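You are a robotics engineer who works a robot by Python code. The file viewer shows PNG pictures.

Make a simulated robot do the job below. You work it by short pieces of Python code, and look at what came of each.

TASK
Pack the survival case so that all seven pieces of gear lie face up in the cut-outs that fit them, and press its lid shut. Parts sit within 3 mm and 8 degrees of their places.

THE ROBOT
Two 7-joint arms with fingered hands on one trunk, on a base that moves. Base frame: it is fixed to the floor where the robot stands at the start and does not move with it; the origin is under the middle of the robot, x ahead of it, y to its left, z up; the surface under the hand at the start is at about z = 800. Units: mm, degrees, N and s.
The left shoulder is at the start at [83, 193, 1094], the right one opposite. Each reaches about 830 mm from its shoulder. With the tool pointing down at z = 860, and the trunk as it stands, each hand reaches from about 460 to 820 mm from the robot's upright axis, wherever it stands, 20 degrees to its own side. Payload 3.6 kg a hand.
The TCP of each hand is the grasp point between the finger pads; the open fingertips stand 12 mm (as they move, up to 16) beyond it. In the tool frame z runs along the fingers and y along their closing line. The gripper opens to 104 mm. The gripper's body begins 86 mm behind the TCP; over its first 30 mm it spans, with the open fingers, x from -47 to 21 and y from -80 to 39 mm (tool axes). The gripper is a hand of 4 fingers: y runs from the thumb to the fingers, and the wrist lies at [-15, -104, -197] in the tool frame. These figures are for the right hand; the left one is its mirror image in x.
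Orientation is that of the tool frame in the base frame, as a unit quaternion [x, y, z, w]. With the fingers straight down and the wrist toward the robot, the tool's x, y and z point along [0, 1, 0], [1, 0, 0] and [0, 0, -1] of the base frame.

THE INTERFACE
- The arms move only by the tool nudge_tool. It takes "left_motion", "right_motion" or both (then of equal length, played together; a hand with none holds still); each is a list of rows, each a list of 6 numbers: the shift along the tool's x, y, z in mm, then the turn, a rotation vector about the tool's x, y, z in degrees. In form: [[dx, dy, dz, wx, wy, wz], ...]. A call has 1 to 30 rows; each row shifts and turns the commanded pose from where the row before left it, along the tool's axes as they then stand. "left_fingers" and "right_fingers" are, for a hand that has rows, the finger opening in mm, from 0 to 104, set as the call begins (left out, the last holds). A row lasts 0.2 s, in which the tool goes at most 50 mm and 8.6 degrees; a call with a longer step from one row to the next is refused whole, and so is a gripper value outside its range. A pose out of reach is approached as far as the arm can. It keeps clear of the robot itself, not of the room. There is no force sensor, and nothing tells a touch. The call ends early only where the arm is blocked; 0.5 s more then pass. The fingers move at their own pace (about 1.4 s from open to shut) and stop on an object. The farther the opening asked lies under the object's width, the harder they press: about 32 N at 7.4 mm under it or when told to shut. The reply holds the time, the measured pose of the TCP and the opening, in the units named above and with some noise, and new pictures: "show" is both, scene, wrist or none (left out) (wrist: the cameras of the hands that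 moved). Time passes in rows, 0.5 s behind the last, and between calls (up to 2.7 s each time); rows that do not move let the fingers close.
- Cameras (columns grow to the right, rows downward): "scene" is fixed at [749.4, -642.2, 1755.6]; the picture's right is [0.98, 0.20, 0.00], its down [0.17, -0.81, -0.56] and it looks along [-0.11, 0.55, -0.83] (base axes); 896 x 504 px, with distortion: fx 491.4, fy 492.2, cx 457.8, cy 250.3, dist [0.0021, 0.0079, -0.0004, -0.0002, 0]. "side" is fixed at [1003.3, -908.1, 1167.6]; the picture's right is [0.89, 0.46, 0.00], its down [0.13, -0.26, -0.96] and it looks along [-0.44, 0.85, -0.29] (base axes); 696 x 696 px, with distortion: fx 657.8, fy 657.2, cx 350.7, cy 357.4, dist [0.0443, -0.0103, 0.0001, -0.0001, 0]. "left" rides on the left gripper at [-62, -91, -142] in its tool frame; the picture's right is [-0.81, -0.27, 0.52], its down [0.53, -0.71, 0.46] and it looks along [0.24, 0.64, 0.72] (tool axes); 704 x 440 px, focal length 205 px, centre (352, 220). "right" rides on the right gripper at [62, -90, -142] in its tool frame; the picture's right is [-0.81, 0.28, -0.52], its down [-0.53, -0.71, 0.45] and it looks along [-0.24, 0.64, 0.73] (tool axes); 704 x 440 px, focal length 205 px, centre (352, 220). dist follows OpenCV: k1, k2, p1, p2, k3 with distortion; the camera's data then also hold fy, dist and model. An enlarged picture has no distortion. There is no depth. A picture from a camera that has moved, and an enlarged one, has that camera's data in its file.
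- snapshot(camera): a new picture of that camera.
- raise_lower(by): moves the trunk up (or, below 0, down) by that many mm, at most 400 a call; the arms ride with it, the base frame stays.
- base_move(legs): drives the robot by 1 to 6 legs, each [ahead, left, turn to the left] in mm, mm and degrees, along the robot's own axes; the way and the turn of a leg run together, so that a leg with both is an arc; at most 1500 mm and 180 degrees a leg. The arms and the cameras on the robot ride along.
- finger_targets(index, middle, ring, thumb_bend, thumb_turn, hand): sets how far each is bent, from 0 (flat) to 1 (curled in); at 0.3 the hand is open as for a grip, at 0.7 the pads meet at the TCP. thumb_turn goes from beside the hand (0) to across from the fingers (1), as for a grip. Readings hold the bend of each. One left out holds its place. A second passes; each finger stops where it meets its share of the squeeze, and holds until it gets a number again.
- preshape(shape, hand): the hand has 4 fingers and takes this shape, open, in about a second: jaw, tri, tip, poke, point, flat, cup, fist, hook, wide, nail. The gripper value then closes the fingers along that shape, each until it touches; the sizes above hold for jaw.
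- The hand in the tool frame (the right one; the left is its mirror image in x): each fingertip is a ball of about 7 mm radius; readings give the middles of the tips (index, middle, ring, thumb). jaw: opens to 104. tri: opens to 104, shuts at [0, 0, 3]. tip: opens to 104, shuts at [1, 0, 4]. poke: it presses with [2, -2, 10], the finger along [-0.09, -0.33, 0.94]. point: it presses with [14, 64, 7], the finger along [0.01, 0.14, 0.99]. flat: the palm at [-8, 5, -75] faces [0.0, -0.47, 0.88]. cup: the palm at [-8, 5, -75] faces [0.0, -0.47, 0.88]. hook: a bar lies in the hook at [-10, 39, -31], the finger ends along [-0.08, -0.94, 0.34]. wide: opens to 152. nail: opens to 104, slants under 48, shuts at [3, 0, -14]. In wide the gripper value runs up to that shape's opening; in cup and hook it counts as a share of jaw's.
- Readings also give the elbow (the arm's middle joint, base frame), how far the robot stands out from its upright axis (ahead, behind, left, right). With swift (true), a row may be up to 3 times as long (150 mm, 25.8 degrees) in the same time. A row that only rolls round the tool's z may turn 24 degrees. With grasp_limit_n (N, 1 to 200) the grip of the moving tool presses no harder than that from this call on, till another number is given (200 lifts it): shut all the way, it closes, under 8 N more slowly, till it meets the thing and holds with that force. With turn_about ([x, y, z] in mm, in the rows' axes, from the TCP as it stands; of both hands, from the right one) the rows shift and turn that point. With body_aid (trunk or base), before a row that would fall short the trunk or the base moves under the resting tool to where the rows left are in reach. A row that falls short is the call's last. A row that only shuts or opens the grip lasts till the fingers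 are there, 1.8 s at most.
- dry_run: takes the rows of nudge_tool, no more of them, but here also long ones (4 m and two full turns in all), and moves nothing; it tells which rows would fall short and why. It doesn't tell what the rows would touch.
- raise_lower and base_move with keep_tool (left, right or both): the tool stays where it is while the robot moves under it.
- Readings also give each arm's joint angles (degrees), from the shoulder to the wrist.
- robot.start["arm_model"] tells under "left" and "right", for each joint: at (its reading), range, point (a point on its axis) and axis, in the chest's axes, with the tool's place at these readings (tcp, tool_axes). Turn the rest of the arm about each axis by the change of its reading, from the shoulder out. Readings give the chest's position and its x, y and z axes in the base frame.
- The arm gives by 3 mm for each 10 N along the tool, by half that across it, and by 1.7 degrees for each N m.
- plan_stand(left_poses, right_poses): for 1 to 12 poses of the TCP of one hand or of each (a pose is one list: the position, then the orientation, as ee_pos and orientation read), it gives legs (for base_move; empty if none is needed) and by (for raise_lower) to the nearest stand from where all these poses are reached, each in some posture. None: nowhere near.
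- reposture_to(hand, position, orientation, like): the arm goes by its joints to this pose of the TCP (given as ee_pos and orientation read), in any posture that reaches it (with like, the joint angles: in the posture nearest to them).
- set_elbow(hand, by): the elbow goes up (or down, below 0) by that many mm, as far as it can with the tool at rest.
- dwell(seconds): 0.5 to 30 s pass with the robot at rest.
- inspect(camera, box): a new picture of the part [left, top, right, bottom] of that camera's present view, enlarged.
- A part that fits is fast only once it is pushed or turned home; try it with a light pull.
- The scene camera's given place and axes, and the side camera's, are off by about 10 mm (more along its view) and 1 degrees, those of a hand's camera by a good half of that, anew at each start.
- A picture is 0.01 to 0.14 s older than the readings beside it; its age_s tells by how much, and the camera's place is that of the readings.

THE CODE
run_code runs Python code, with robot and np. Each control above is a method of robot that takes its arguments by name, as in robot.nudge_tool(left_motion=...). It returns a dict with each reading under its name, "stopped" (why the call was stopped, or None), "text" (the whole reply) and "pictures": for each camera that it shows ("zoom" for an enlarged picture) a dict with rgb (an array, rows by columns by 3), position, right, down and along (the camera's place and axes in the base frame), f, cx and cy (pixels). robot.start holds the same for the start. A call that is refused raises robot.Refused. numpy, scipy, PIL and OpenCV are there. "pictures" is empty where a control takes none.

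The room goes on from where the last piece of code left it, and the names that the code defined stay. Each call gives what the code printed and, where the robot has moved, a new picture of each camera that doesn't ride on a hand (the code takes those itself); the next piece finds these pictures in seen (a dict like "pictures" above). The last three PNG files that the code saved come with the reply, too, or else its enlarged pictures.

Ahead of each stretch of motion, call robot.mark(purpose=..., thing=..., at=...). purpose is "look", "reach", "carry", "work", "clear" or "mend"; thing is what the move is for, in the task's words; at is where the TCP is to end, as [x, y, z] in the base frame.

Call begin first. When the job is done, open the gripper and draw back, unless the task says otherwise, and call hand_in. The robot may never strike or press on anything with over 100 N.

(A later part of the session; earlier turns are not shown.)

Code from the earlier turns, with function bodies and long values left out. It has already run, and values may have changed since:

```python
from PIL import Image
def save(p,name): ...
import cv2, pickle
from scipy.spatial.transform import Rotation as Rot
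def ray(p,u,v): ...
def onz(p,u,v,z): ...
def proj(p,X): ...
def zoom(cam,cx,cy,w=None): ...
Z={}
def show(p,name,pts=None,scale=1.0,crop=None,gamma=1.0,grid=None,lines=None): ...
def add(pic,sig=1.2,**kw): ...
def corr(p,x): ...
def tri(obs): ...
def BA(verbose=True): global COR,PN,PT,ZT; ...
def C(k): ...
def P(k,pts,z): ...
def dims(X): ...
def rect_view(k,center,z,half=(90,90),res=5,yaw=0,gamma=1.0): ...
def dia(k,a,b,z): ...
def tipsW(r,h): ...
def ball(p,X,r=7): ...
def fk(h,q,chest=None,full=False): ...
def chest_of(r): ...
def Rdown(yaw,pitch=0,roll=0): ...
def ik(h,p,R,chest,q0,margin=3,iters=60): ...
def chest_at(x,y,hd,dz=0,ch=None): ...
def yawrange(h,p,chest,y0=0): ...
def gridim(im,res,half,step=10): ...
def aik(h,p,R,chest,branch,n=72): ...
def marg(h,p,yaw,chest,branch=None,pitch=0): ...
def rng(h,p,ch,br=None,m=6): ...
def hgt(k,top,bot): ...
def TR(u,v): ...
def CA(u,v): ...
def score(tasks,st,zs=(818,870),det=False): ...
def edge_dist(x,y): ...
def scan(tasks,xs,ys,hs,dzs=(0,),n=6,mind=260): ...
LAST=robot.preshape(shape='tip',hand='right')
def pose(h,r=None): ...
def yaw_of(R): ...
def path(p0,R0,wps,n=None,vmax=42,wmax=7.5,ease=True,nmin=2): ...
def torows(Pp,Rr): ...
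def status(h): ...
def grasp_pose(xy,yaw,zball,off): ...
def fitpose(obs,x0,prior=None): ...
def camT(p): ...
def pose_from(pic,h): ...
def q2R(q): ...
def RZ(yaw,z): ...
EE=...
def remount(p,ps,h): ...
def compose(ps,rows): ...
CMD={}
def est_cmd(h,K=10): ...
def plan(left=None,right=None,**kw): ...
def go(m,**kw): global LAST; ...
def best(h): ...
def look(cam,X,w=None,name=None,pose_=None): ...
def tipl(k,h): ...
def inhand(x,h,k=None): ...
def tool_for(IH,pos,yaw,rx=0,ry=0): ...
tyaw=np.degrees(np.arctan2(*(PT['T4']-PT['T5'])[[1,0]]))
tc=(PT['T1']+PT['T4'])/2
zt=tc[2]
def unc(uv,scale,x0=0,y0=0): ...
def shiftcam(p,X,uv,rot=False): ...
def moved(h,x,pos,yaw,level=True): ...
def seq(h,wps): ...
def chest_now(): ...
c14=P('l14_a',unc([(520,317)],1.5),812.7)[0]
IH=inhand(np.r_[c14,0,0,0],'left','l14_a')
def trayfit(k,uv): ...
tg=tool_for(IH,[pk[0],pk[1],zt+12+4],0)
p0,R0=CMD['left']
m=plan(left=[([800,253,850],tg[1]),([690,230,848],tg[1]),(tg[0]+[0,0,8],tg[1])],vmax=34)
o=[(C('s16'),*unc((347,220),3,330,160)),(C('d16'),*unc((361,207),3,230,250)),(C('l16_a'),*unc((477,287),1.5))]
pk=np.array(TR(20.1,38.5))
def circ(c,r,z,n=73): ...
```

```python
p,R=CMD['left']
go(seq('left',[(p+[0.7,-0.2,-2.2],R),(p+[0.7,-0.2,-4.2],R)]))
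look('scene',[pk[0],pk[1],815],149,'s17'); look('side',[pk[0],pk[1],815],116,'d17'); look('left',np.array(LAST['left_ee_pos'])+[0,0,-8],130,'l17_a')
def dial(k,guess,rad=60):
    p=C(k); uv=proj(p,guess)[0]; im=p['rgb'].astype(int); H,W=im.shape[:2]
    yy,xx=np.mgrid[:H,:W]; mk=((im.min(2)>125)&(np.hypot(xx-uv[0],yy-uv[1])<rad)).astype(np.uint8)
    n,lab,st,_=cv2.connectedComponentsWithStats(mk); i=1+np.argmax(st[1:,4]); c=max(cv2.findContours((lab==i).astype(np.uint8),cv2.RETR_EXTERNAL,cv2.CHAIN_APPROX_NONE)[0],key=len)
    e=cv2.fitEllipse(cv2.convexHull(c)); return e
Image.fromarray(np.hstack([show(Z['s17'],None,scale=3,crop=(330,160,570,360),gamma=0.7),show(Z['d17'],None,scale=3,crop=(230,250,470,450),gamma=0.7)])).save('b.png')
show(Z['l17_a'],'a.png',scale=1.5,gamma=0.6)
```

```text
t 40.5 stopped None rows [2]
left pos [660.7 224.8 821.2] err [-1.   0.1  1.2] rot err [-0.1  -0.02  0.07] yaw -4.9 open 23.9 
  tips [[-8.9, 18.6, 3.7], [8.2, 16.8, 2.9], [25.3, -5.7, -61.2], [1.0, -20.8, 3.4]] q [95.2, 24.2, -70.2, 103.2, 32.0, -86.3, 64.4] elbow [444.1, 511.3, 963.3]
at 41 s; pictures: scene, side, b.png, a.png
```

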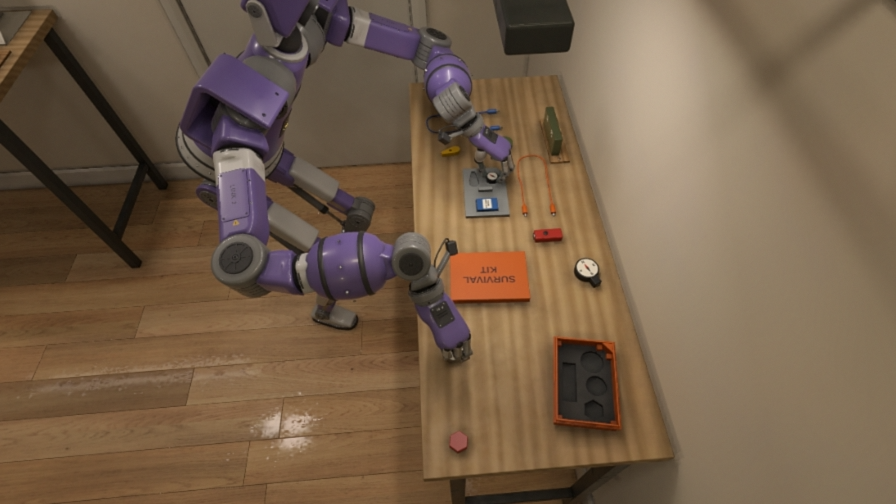

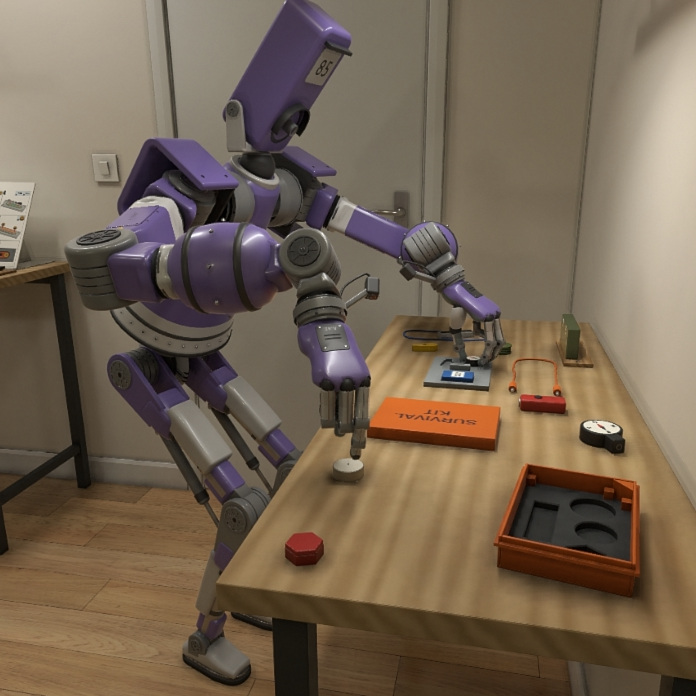

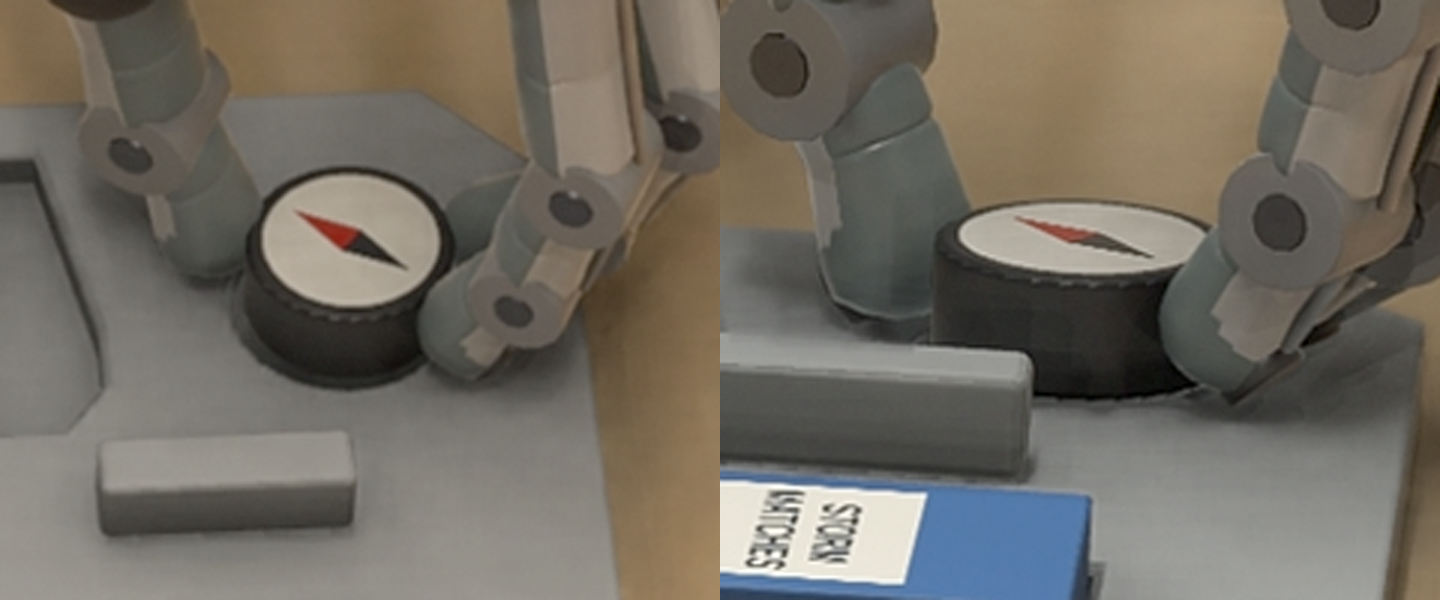

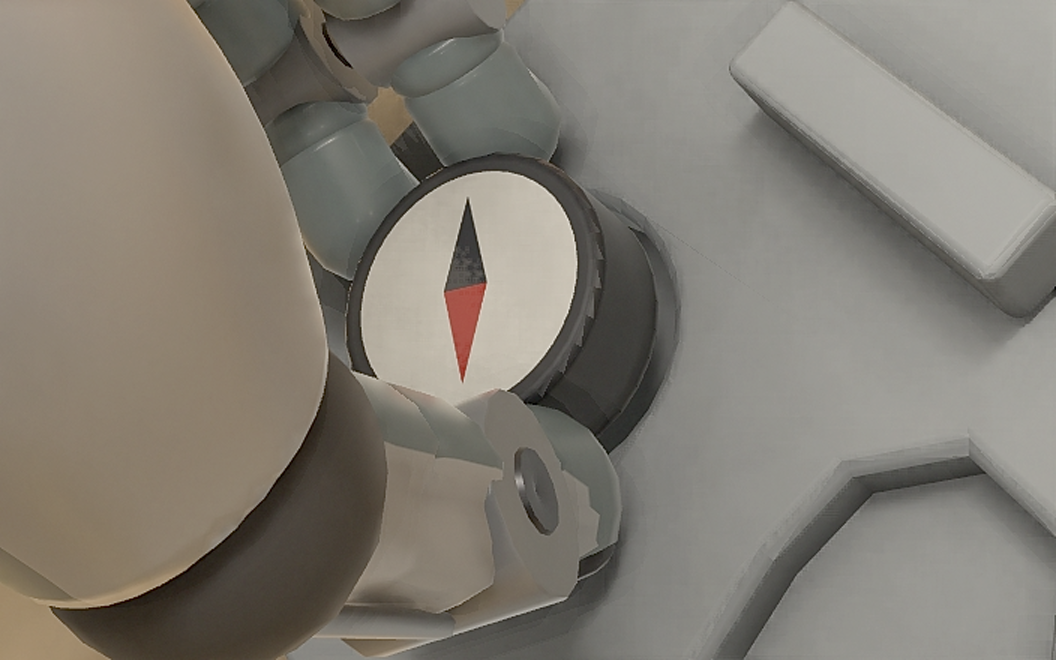

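```python
X=tri([(C('s17'),*unc((351,239),3,330,160)),(C('d17'),*unc((364,238),3,230,250))]); print(X.round(2),pk.round(2))
if np.linalg.norm(X[:2]-pk)<1.4:
    p,R=CMD['left']
    robot.mark(purpose="clear",thing="button compass",at=(p+[0,0,30]).round().tolist())
    go(seq('left',[(p+[0,0,0.5],R),(p+[0,0,0.8],R)]),left_fingers=42)
    look('scene',[pk[0],pk[1],815],149,'s18'); look('side',[pk[0],pk[1],815],116,'d18')
    Image.fromarray(np.hstack([show(Z['s18'],None,scale=3,crop=(330,160,570,360),gamma=0.7),show(Z['d18'],None,scale=3,crop=(230,250,470,450),gamma=0.7)])).save('b.png')
```

```text
[660.9  225.43 821.88] [660.71 225.33]
t 42.4 stopped None rows [2]
left pos [661.7 226.2 821.6] err [0.  1.5 0.8] rot err [-0.01  0.22 -0.01] yaw -4.9 open 43.4 
  tips [[-9.1, 28.1, 4.0], [8.9, 27.4, 4.2], [24.3, -6.9, -55.8], [0.0, -32.1, 3.3]] q [95.2, 24.3, -70.1, 103.2, 32.2, -86.4, 64.3] elbow [444.1, 511.3, 963.3]
at 42 s; pictures: scene, side, b.png
```

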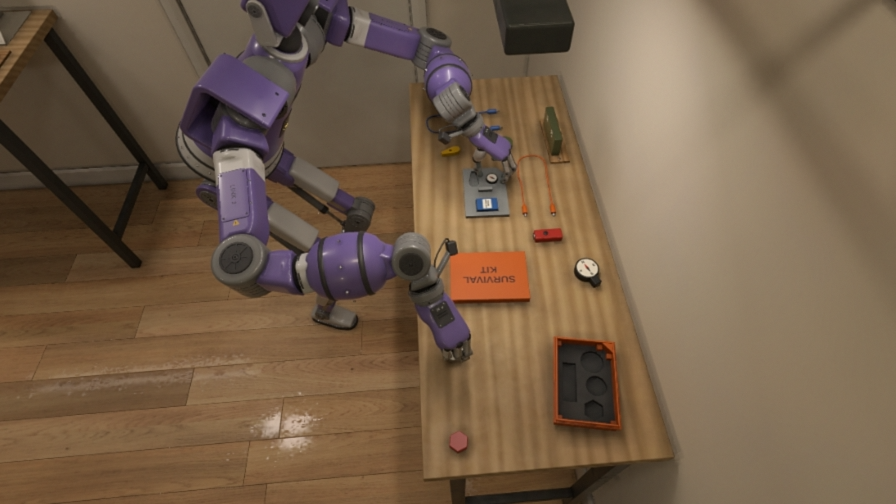

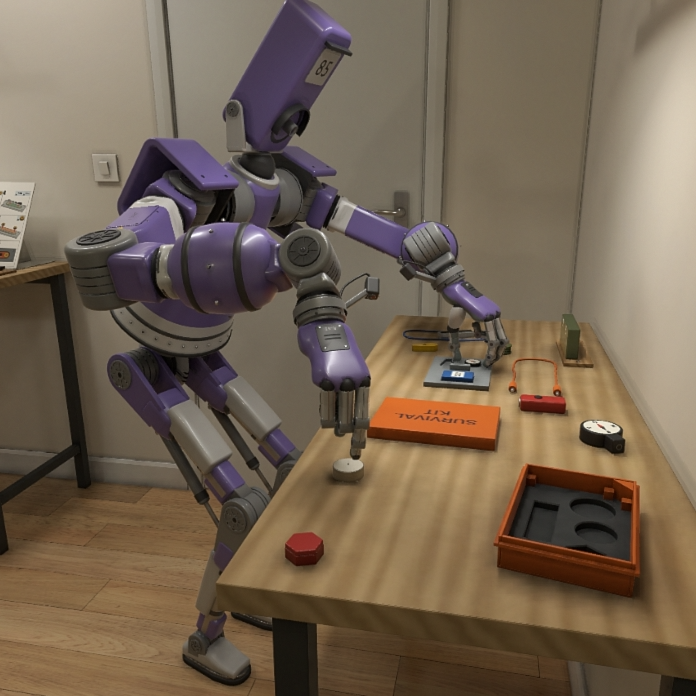

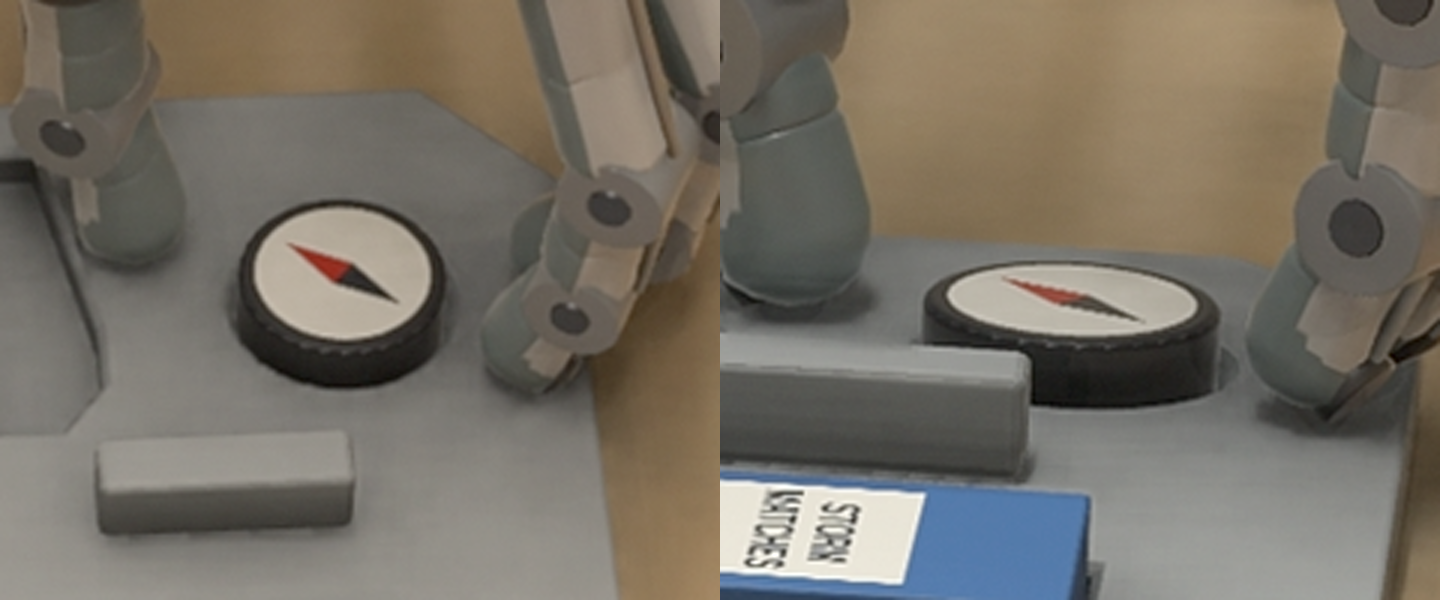

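```python
print(tri([(C('s18'),*unc((343,272),3,330,160)),(C('d18'),*unc((352,299),3,230,250))]).round(2))
wy=32.5; Rg=Rdown(wy,-1.2); ph=np.array([534.75,304.3,843]); pg=np.array([534.75,304.3,812.3])
p,R=CMD['left']
m=plan(left=[(p+[0,0,20],R),([590,275,858],Rdown(18,-1.2)),(ph,Rg)],vmax=38)
full={'left_motion':m['left_motion']+torows(*path(ph,Rg,[(pg,Rg)]))}
print(robot.dry_run(**full)['text'].split('\n')[0])
robot.mark(purpose="reach",thing="whistle",at=[535,304,812])
go(m,left_fingers=61)
LAST=robot.preshape(shape='tip',hand='left'); print(LAST['left_fingertips'],LAST['left_opening'])
look('left',[535,304,812],150,'l19_a'); show(Z['l19_a'],'a.png',scale=1.5,lines=tipl('l19_a','left'))
look('scene',tc,149,'s19'); show(Z['s19'],'b.png',scale=1.5)
```

```text
[660.13 224.9  815.43]
every row is in reach
t 44.4 stopped None rows [7]
left pos [537.6 308.3 841.8] err [ 2.8  4.  -1.2] rot err [ 0.08 -0.04  0.01] yaw 32.5 open 60.1 
  tips [[-9.1, 37.4, 3.9], [9.0, 38.1, 4.3], [24.3, -6.9, -55.8], [-0.3, -38.2, 3.0]] q [111.1, 32.4, -89.7, 130.6, 46.8, -115.4, 122.7] elbow [451.6, 549.0, 1033.2]
[[-0.8, 58.1, 1.5], [9.1, -3.2, -45.3], [24.3, -6.9, -55.8], [0.0, -59.0, 1.7]] 92.2
at 46 s; pictures: scene, side, a.png, b.png
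```

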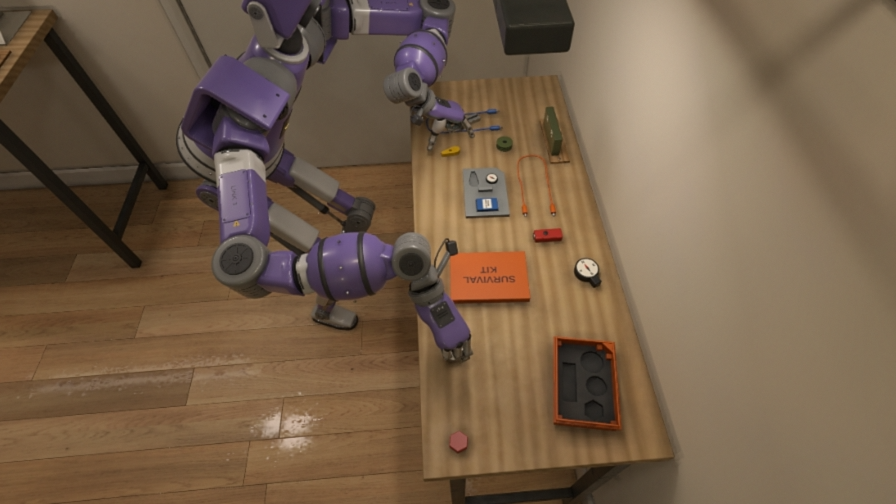

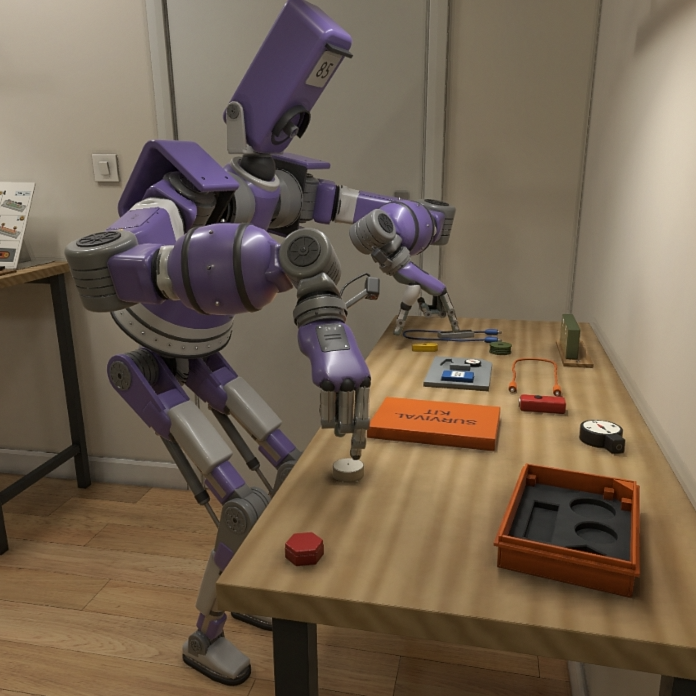

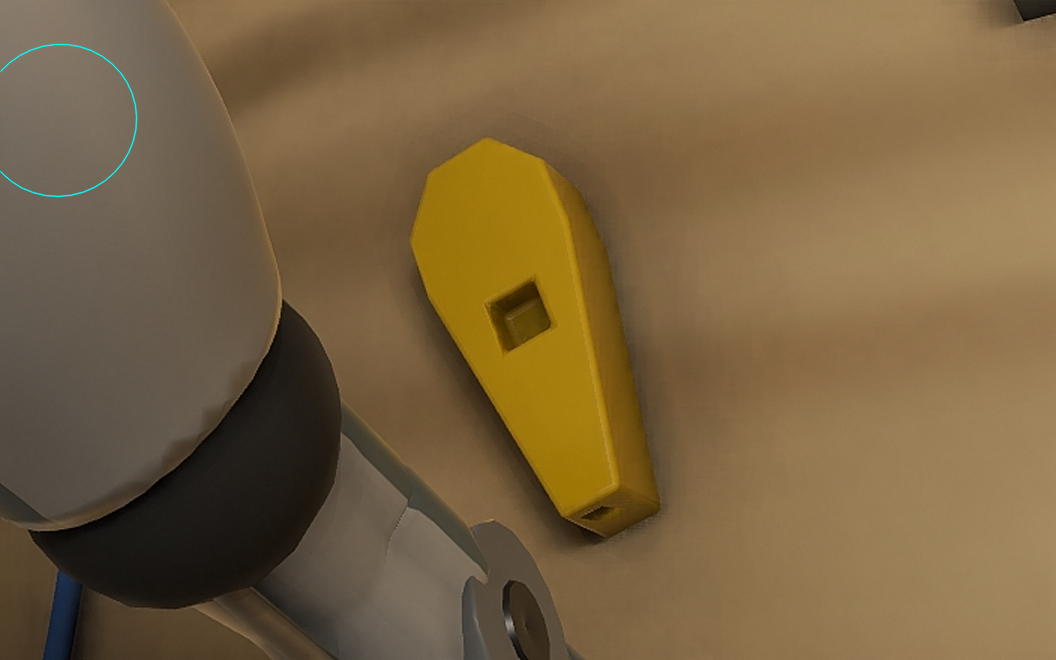

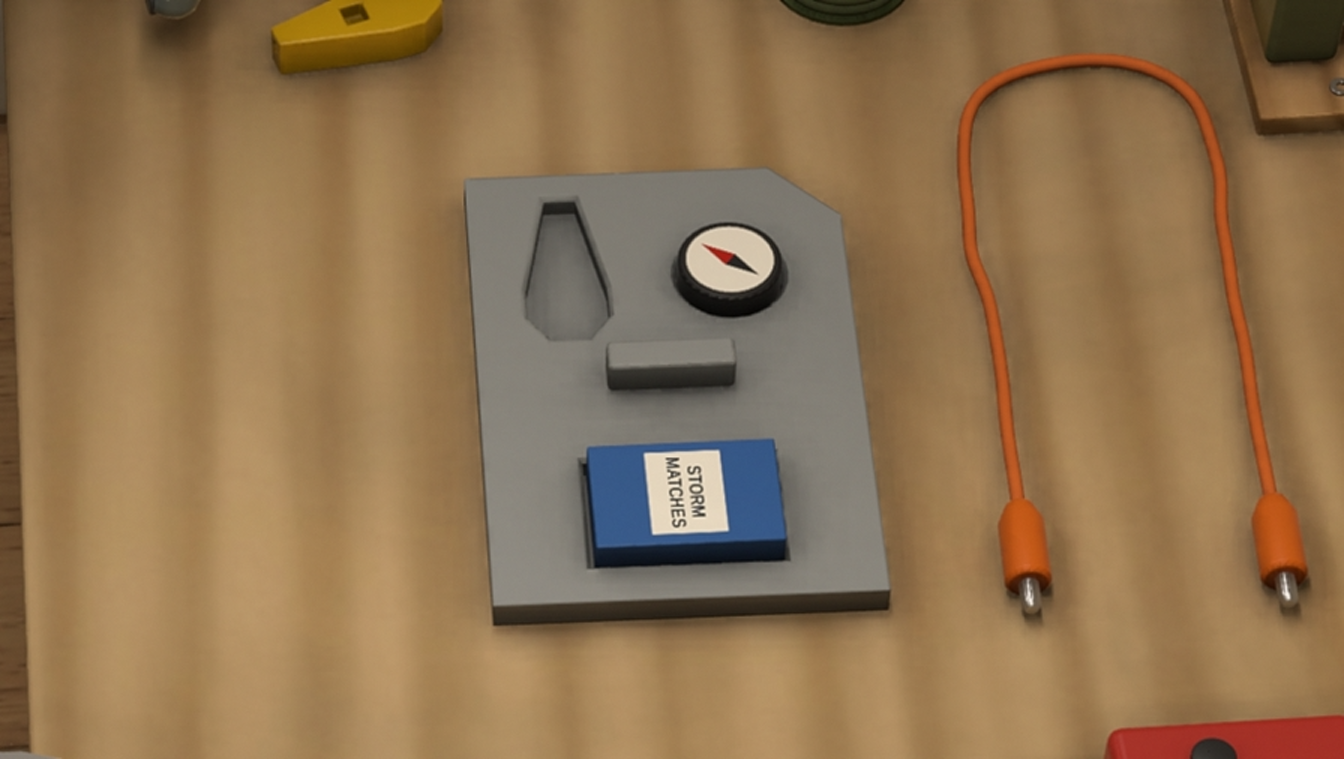

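```python
print(LAST['left_ee_pos'],LAST['left_joint angles'],LAST['left_elbow'],CMD['left'][0])
wpx=unc([(486,138),(543,159),(572,221),(619,486),(560,516),(428,296),(410,241),(427,175),(537,275),(555,326),(502,354),(483,304)],1.5)
X=P('l19_a',wpx,812.5); a=(X[0]+X[7])/2; b=(X[3]+X[4])/2; wc=(a+b)/2; wy=np.degrees(np.arctan2(*(a-b)[[1,0]])); print(wc,wy,np.linalg.norm(a-b))
WM=(X-wc)@Rot.from_euler('z',wy,degrees=True).as_matrix(); print(WM.round(1)[:,:2].tolist())
o=aik('left',pg,Rg,chest_now(),-1,72); i=np.where((o[1]>-5)&(o[0][:,1]<100))[0]
for j in i: print(o[0][j].round(0),o[2][j].round(0))
est_cmd('left',6)
```

```text
[537.6, 308.0, 841.7] [111.1, 32.3, -89.8, 130.5, 46.8, -115.5, 122.7] [451.6, 549.0, 1033.2] [534.75118018 304.30105972 843.00135106]
[534.85023563 305.67414603 812.5       ] 32.46002056758856 51.30280722135159
[[25.7, -5.0], [17.8, -11.3], [7.4, -11.5], [-25.7, -4.0], [-25.6, 4.0], [8.8, 10.8], [17.7, 10.7], [25.6, 5.0], [3.2, -4.4], [-4.3, -4.1], [-4.0, 3.8], [3.6, 3.9]]
[ 164.   -5. -149.  129.   69.  -54.  162.] [ 429.  369. 1275.]
[ 166.   -8. -151.  129.   69.  -50.  164.] [ 420.  350. 1282.]
[ 35. -27. -19. 129. -53. -99.  19.] [214. 257. 821.]
[  37.  -23.  -21.  129.  -51. -103.   22.] [222. 276. 813.]
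[  39.  -19.  -23.  129.  -48. -107.   25.] [231. 295. 806.]
[  40.  -15.  -25.  129.  -45. -110.   29.] [240. 315. 801.]
[  42.  -11.  -27.  129.  -42. -113.   32.] [251. 334. 797.]
[  44.   -7.  -29.  129.  -39. -116.   36.] [262. 354. 796.]
[  47.   -4.  -31.  129.  -35. -119.   41.] [273. 373. 797.]
[  98.   31.  -83.  129.   35. -119.  116.] [433. 546. 976.]
[ 103.   32.  -88.  129.   39. -116.  120.] [440. 548. 997.]
[ 108.   32.  -93.  129.   42. -113.  124.] [ 447.  548. 1018.]
[ 113.   31.  -98.  129.   45. -110.  128.] [ 453.  546. 1039.]
[ 118.   30. -103.  129.   48. -107.  131.] [ 458.  542. 1061.]
[ 123.   29. -108.  129.   51. -103.  134.] [ 462.  537. 1082.]
[ 128.   28. -113.  129.   53.  -99.  137.] [ 465.  530. 1104.]
[ 132.   26. -117.  129.   55.  -96.  140.] [ 467.  521. 1124.]
[ 136.   24. -121.  129.   57.  -92.  142.] [ 468.  511. 1144.]
[ 140.   21. -125.  129.   59.  -88.  145.] [ 468.  500. 1164.]
[ 144.   19. -129.  129.   61.  -84.  147.] [ 467.  487. 1182.]
[ 147.   16. -133.  129.   62.  -80.  149.] [ 464.  473. 1200.]
[ 150.   13. -136.  129.   64.  -76.  152.] [ 461.  458. 1216.]
[ 153.   10. -139.  129.   65.  -71.  154.] [ 456.  442. 1231.]
[ 156.    6. -142.  129.   66.  -67.  156.] [ 451.  425. 1244.]
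[ 159.    3. -144.  129.   67.  -63.  158.] [ 444.  407. 1256.]
[ 161.   -1. -147.  129.   68.  -59.  160.] [ 437.  388. 1266.]
left cmd [534.89 304.45 843.24] cmd-meas [-2.71 -3.55  1.54  0.19 -0.09 -0.19] rms 0.28
at 49 s; pictures: scene, side
```

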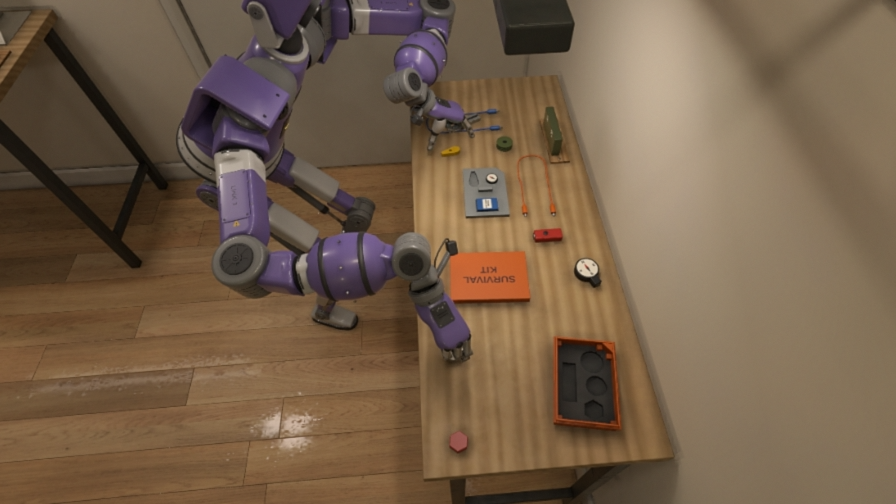

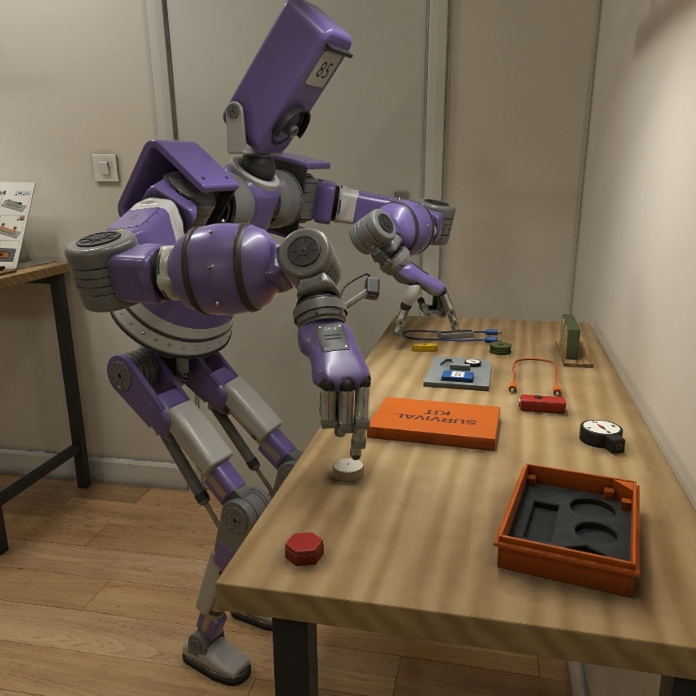

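```python
wc=np.array([534.8,304.9]); Rg=Rdown(32.5,-1.2); pg=np.array([wc[0],wc[1],808.6])-Rg@np.array([-0.3,-0.6,3.8]); print(pg)
go(plan(left=[(pg+[0,0,9],Rg),(pg,Rg)],vmax=8),left_fingers=64)
look('left',[535,304,810],150,'l20_a'); show(Z['l20_a'],'a.png',scale=1.5,lines=tipl('l20_a','left'))
look('side',[535,304,812],116,'d20'); show(Z['d20'],'b.png',scale=2.5,crop=(170,200,530,450),gamma=0.6)
```

```text
[535.0776159  305.43256755 812.41173205]
t 52.2 stopped None rows [5]
left pos [536.9 303.7 812.5] err [ 1.8 -1.7  0.1] rot err [ 0.19 -0.09 -0.14] yaw 32.4 open 64.4 
  tips [[-0.1, 39.2, 3.7], [8.9, -4.3, -47.5], [25.6, -6.9, -55.6], [-0.3, -38.4, 3.1]] q [115.0, 31.1, -101.2, 128.9, 46.1, -108.1, 129.0] elbow [454.1, 543.3, 1053.7]
at 52 s; pictures: scene, side, a.png, b.png
```

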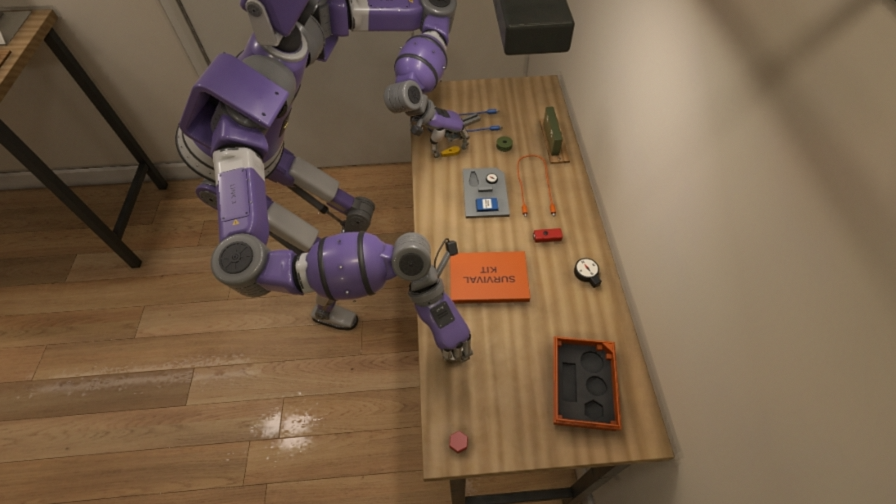

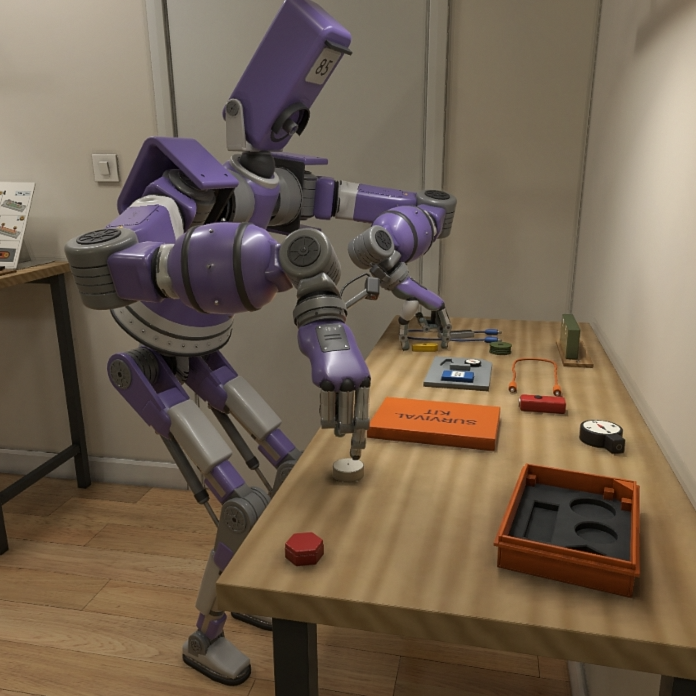

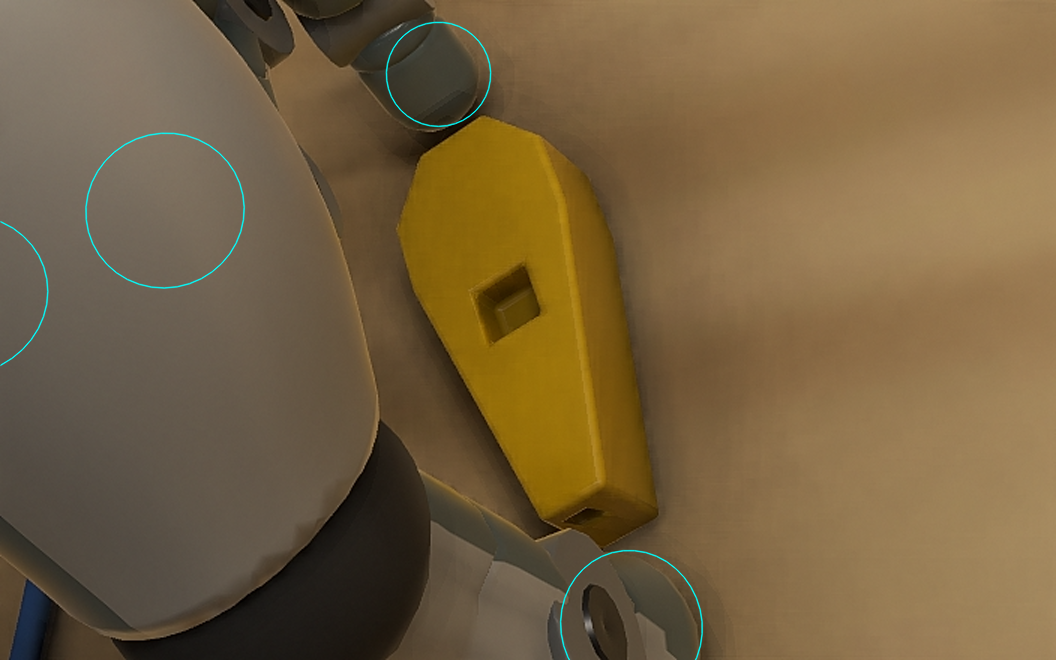

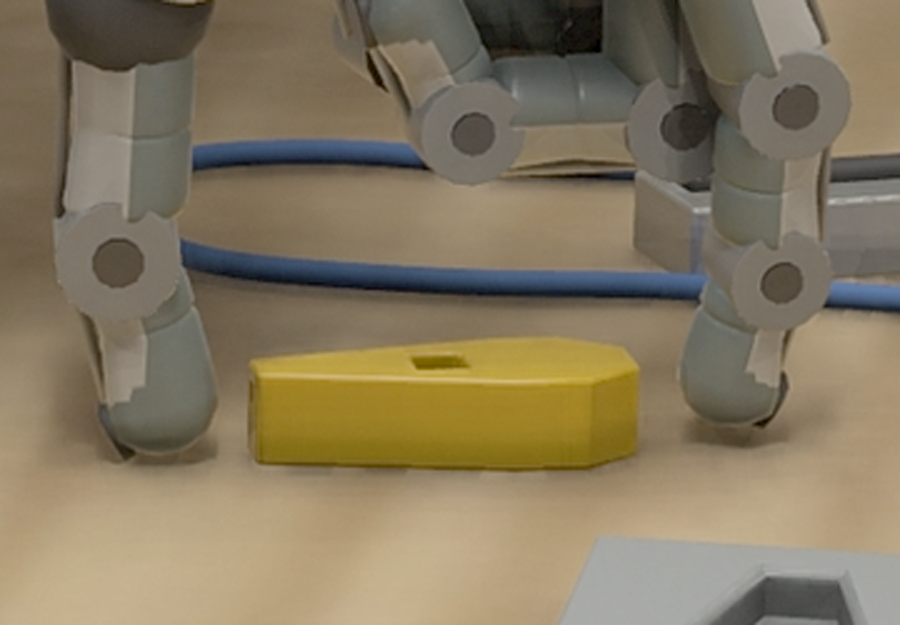

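```python
WM=np.array([[25.7,-5,0],[17.7,-11,0],[8,-11,0],[-25.7,-4,0],[-25.7,4,0],[8,11,0],[17.7,11,0],[25.7,5,0],[3.4,-4.1,0],[-4.2,-4.1,0],[-4.2,4,0],[3.4,4,0]],float)
idx=[0,1,3,4,6,7,8,9,10,11]
xw=fitpose([(C('l20_a'),WM[idx],unc([(483,115),(541,136),(603,483),(541,517),(396,229),(420,156),(527,262),(542,315),(489,347),(470,290)],1.5))],[535,305,812.5,0,0,32],prior=[50,50,.3,.1,.1,50])
IH=inhand(xw,'left','l20_a'); print(IH[0], 'ends in tool frame',(IH[0]+IH[1]@[25.7,0,0]).round(2),(IH[0]+IH[1]@[-25.7,0,0]).round(2))
pt,Rt=EE['l20_a']; o,d=ray(C('l20_a'),*unc((427,80),1.5)); o=Rt.T@(o-pt); d=Rt.T@d; print('index ball',(o+d*(3.9-o[2])/d[2]).round(2))
```

```text
fit [536.12 304.36 812.58   0.01  -0.05  32.14] sd [0.11 0.19 0.25 0.1  0.1  0.18] maxres 2.32
[-0.24323346 -0.00031096 -0.1193732 ] ends in tool frame [-0.37 25.69  0.44] [ -0.11 -25.69  -0.68]
index ball [ 1.8 39.6  3.9]
at 52 s; pictures: none, as the robot has not moved
```

```python
go({'left_motion':[[0]*6]},left_fingers=0,grasp_limit_n=4)
p0,R0=CMD['left']
robot.mark(purpose="carry",thing="whistle",at=[614,218,820])
go({'left_motion':torows(*path(p0,R0,[(p0+[0,0,22],R0)],n=3,ease=False))})
look('left',np.array(LAST['left_ee_pos']),150,'l21_a'); show(Z['l21_a'],'a.png',scale=1.5,gamma=0.8)
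look('side',LAST['left_ee_pos'],116,'d21'); show(Z['d21'],'b.png',scale=2.5,crop=(170,200,530,450),gamma=0.6)
```

```text
t 53.7 stopped None rows [1]
left pos [537.  303.7 812.5] err [ 1.9 -1.7  0.1] rot err [ 0.19 -0.09 -0.14] yaw 32.4 open 47.6 
  tips [[-0.2, 29.9, 3.8], [8.6, -4.0, -50.4], [25.2, -6.5, -59.8], [-0.1, -32.7, 2.6]] q [115.0, 31.1, -101.2, 128.9, 46.1, -108.1, 129.0] elbow [454.1, 543.3, 1053.7]
t 54.8 stopped None rows [3]
left pos [534.8 305.7 834.8] err [-0.3  0.3  0.4] rot err [ 0.19 -0.09 -0.14] yaw 32.4 open 47.1 
  tips [[-0.2, 29.9, 3.8], [9.3, -4.1, -54.3], [25.1, -6.4, -61.8], [-0.1, -32.7, 2.6]] q [123.0, 30.6, -103.7, 130.5, 52.8, -106.1, 131.7] elbow [460.1, 542.0, 1086.2]
at 55 s; pictures: scene, side, a.png, b.png
```

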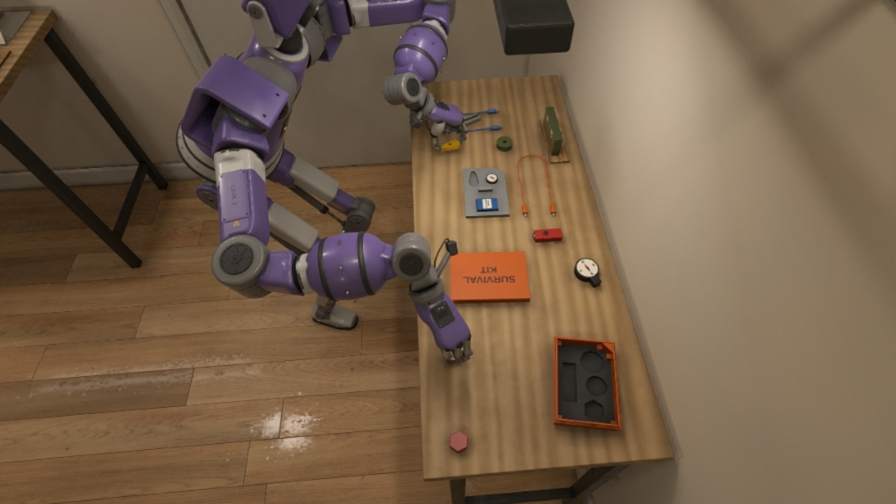

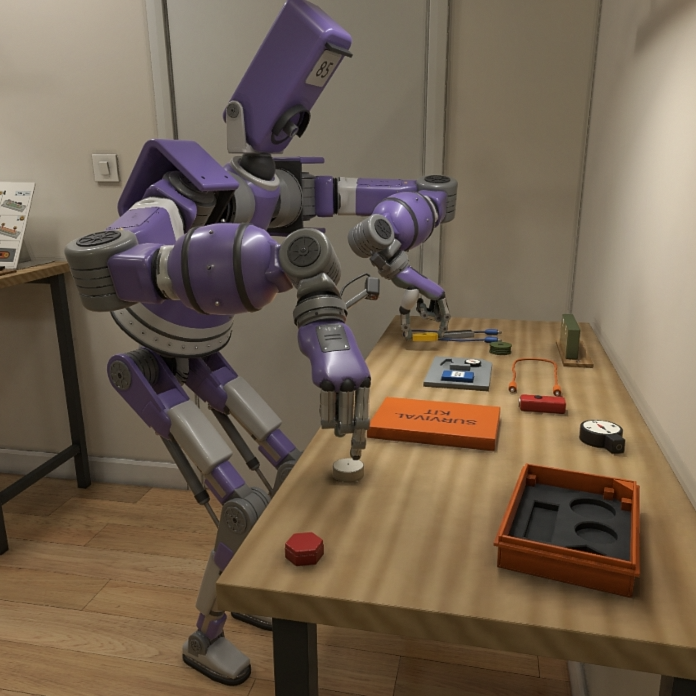

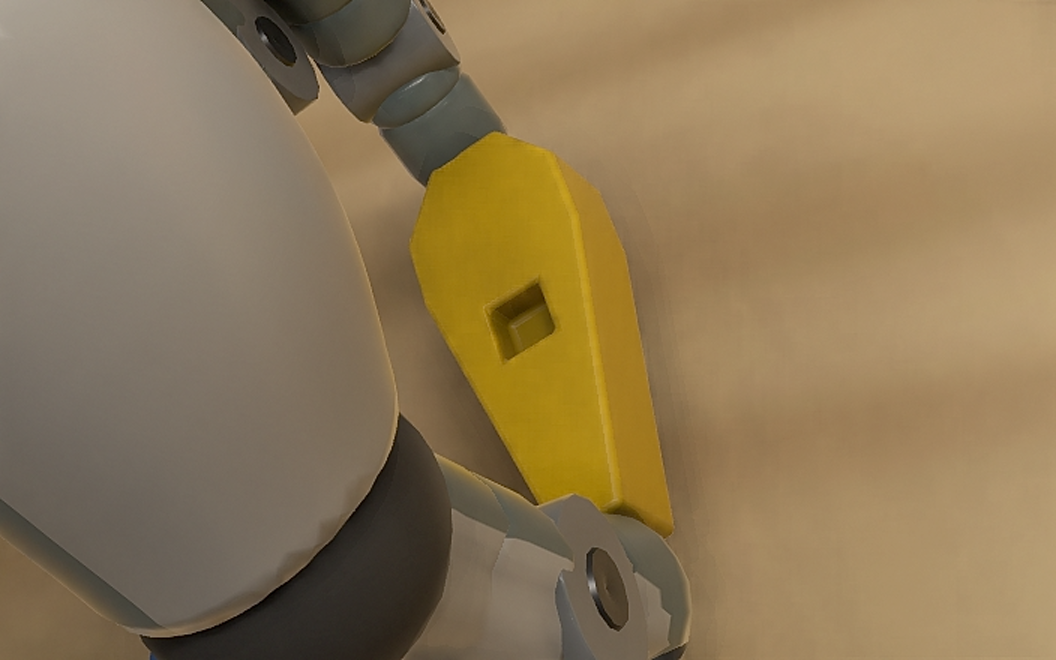

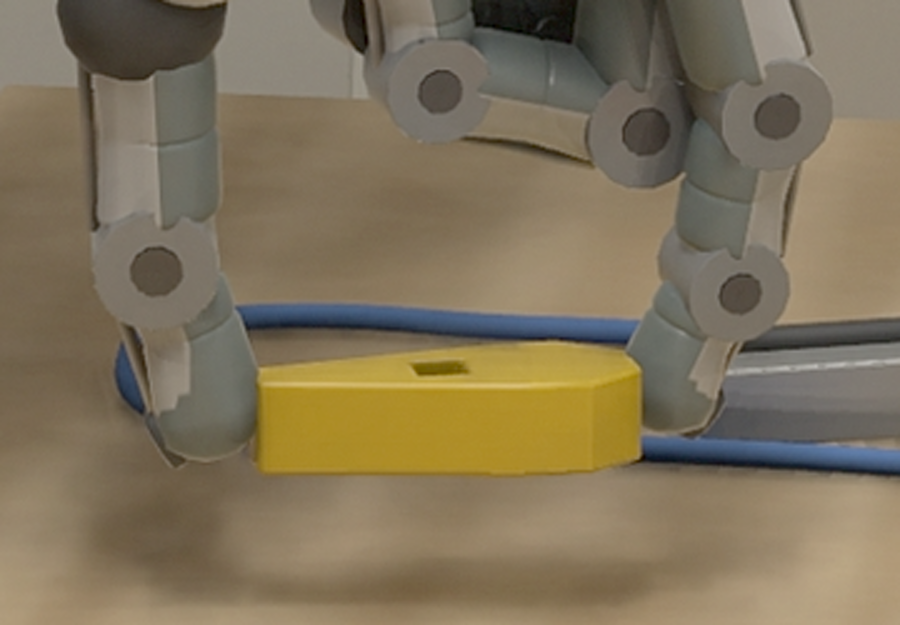

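```python
idx=[0,1,3,6,7,8,9,10,11]
x21=fitpose([(C('l21_a'),WM[idx],unc([(497,131),(555,153),(617,500),(410,246),(433,173),(542,277),(557,330),(503,363),(485,307)],1.5))],[535,305,834.7,0,0,32],prior=[50,50,.4,1,1,50])
IH=inhand(x21,'left','l21_a'); print(IH[0])
pk=np.array(TR(-27.4,43.4)); tg=tool_for(IH,[pk[0],pk[1],zt+12+4.5],tyaw-90); print(tg[0])
mid=Rdown(-25,-1.2)
m=plan(left=[([570,268,850],Rdown(-10,-1.2)),([608,228,848],Rdown(-62,-1.2)),(tg[0]+[0,0,10],tg[1])],vmax=34,wmax=7.6)
m['left_motion']+=torows(*path(tg[0]+[0,0,10],tg[1],[tg],n=2,ease=False))
print(robot.dry_run(**m)['text'].split('\n')[0])
go(m)
look('left',np.array(LAST['left_ee_pos'])+[0,0,-8],170,'l22_a'); show(Z['l22_a'],'a.png',scale=1.5,gamma=0.7)
look('scene',[pk[0],pk[1],815],149,'s22'); look('side',[pk[0],pk[1],815],116,'d22')
Image.fromarray(np.hstack([show(Z['s22'],None,scale=3,crop=(330,140,570,380),gamma=0.7),show(Z['d22'],None,scale=3,crop=(230,210,470,450),gamma=0.7)])).save('b.png')
```

```text
fit [534.79 305.33 834.63   0.2   -0.39  32.06] sd [0.15 0.28 0.37 0.64 0.38 0.23] maxres 1.87
[-0.12077033 -0.24863282 -0.02505044]
[613.5773393  218.65898199 825.18315527]
every row is in reach
t 58.6 stopped None rows [18]
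left pos [615.1 217.7 825.1] err [ 1.5 -1.  -0.1] rot err [0.06 0.32 0.22] yaw -75.7 open 46.3 
  tips [[-0.2, 29.9, 3.8], [9.6, -3.2, -55.4], [25.1, -6.4, -61.8], [1.2, -33.6, 3.1]] q [125.3, 34.0, -107.0, 96.9, 103.7, -37.9, -21.1] elbow [448.0, 557.7, 1100.0]
at 59 s; pictures: scene, side, a.png, b.png
```

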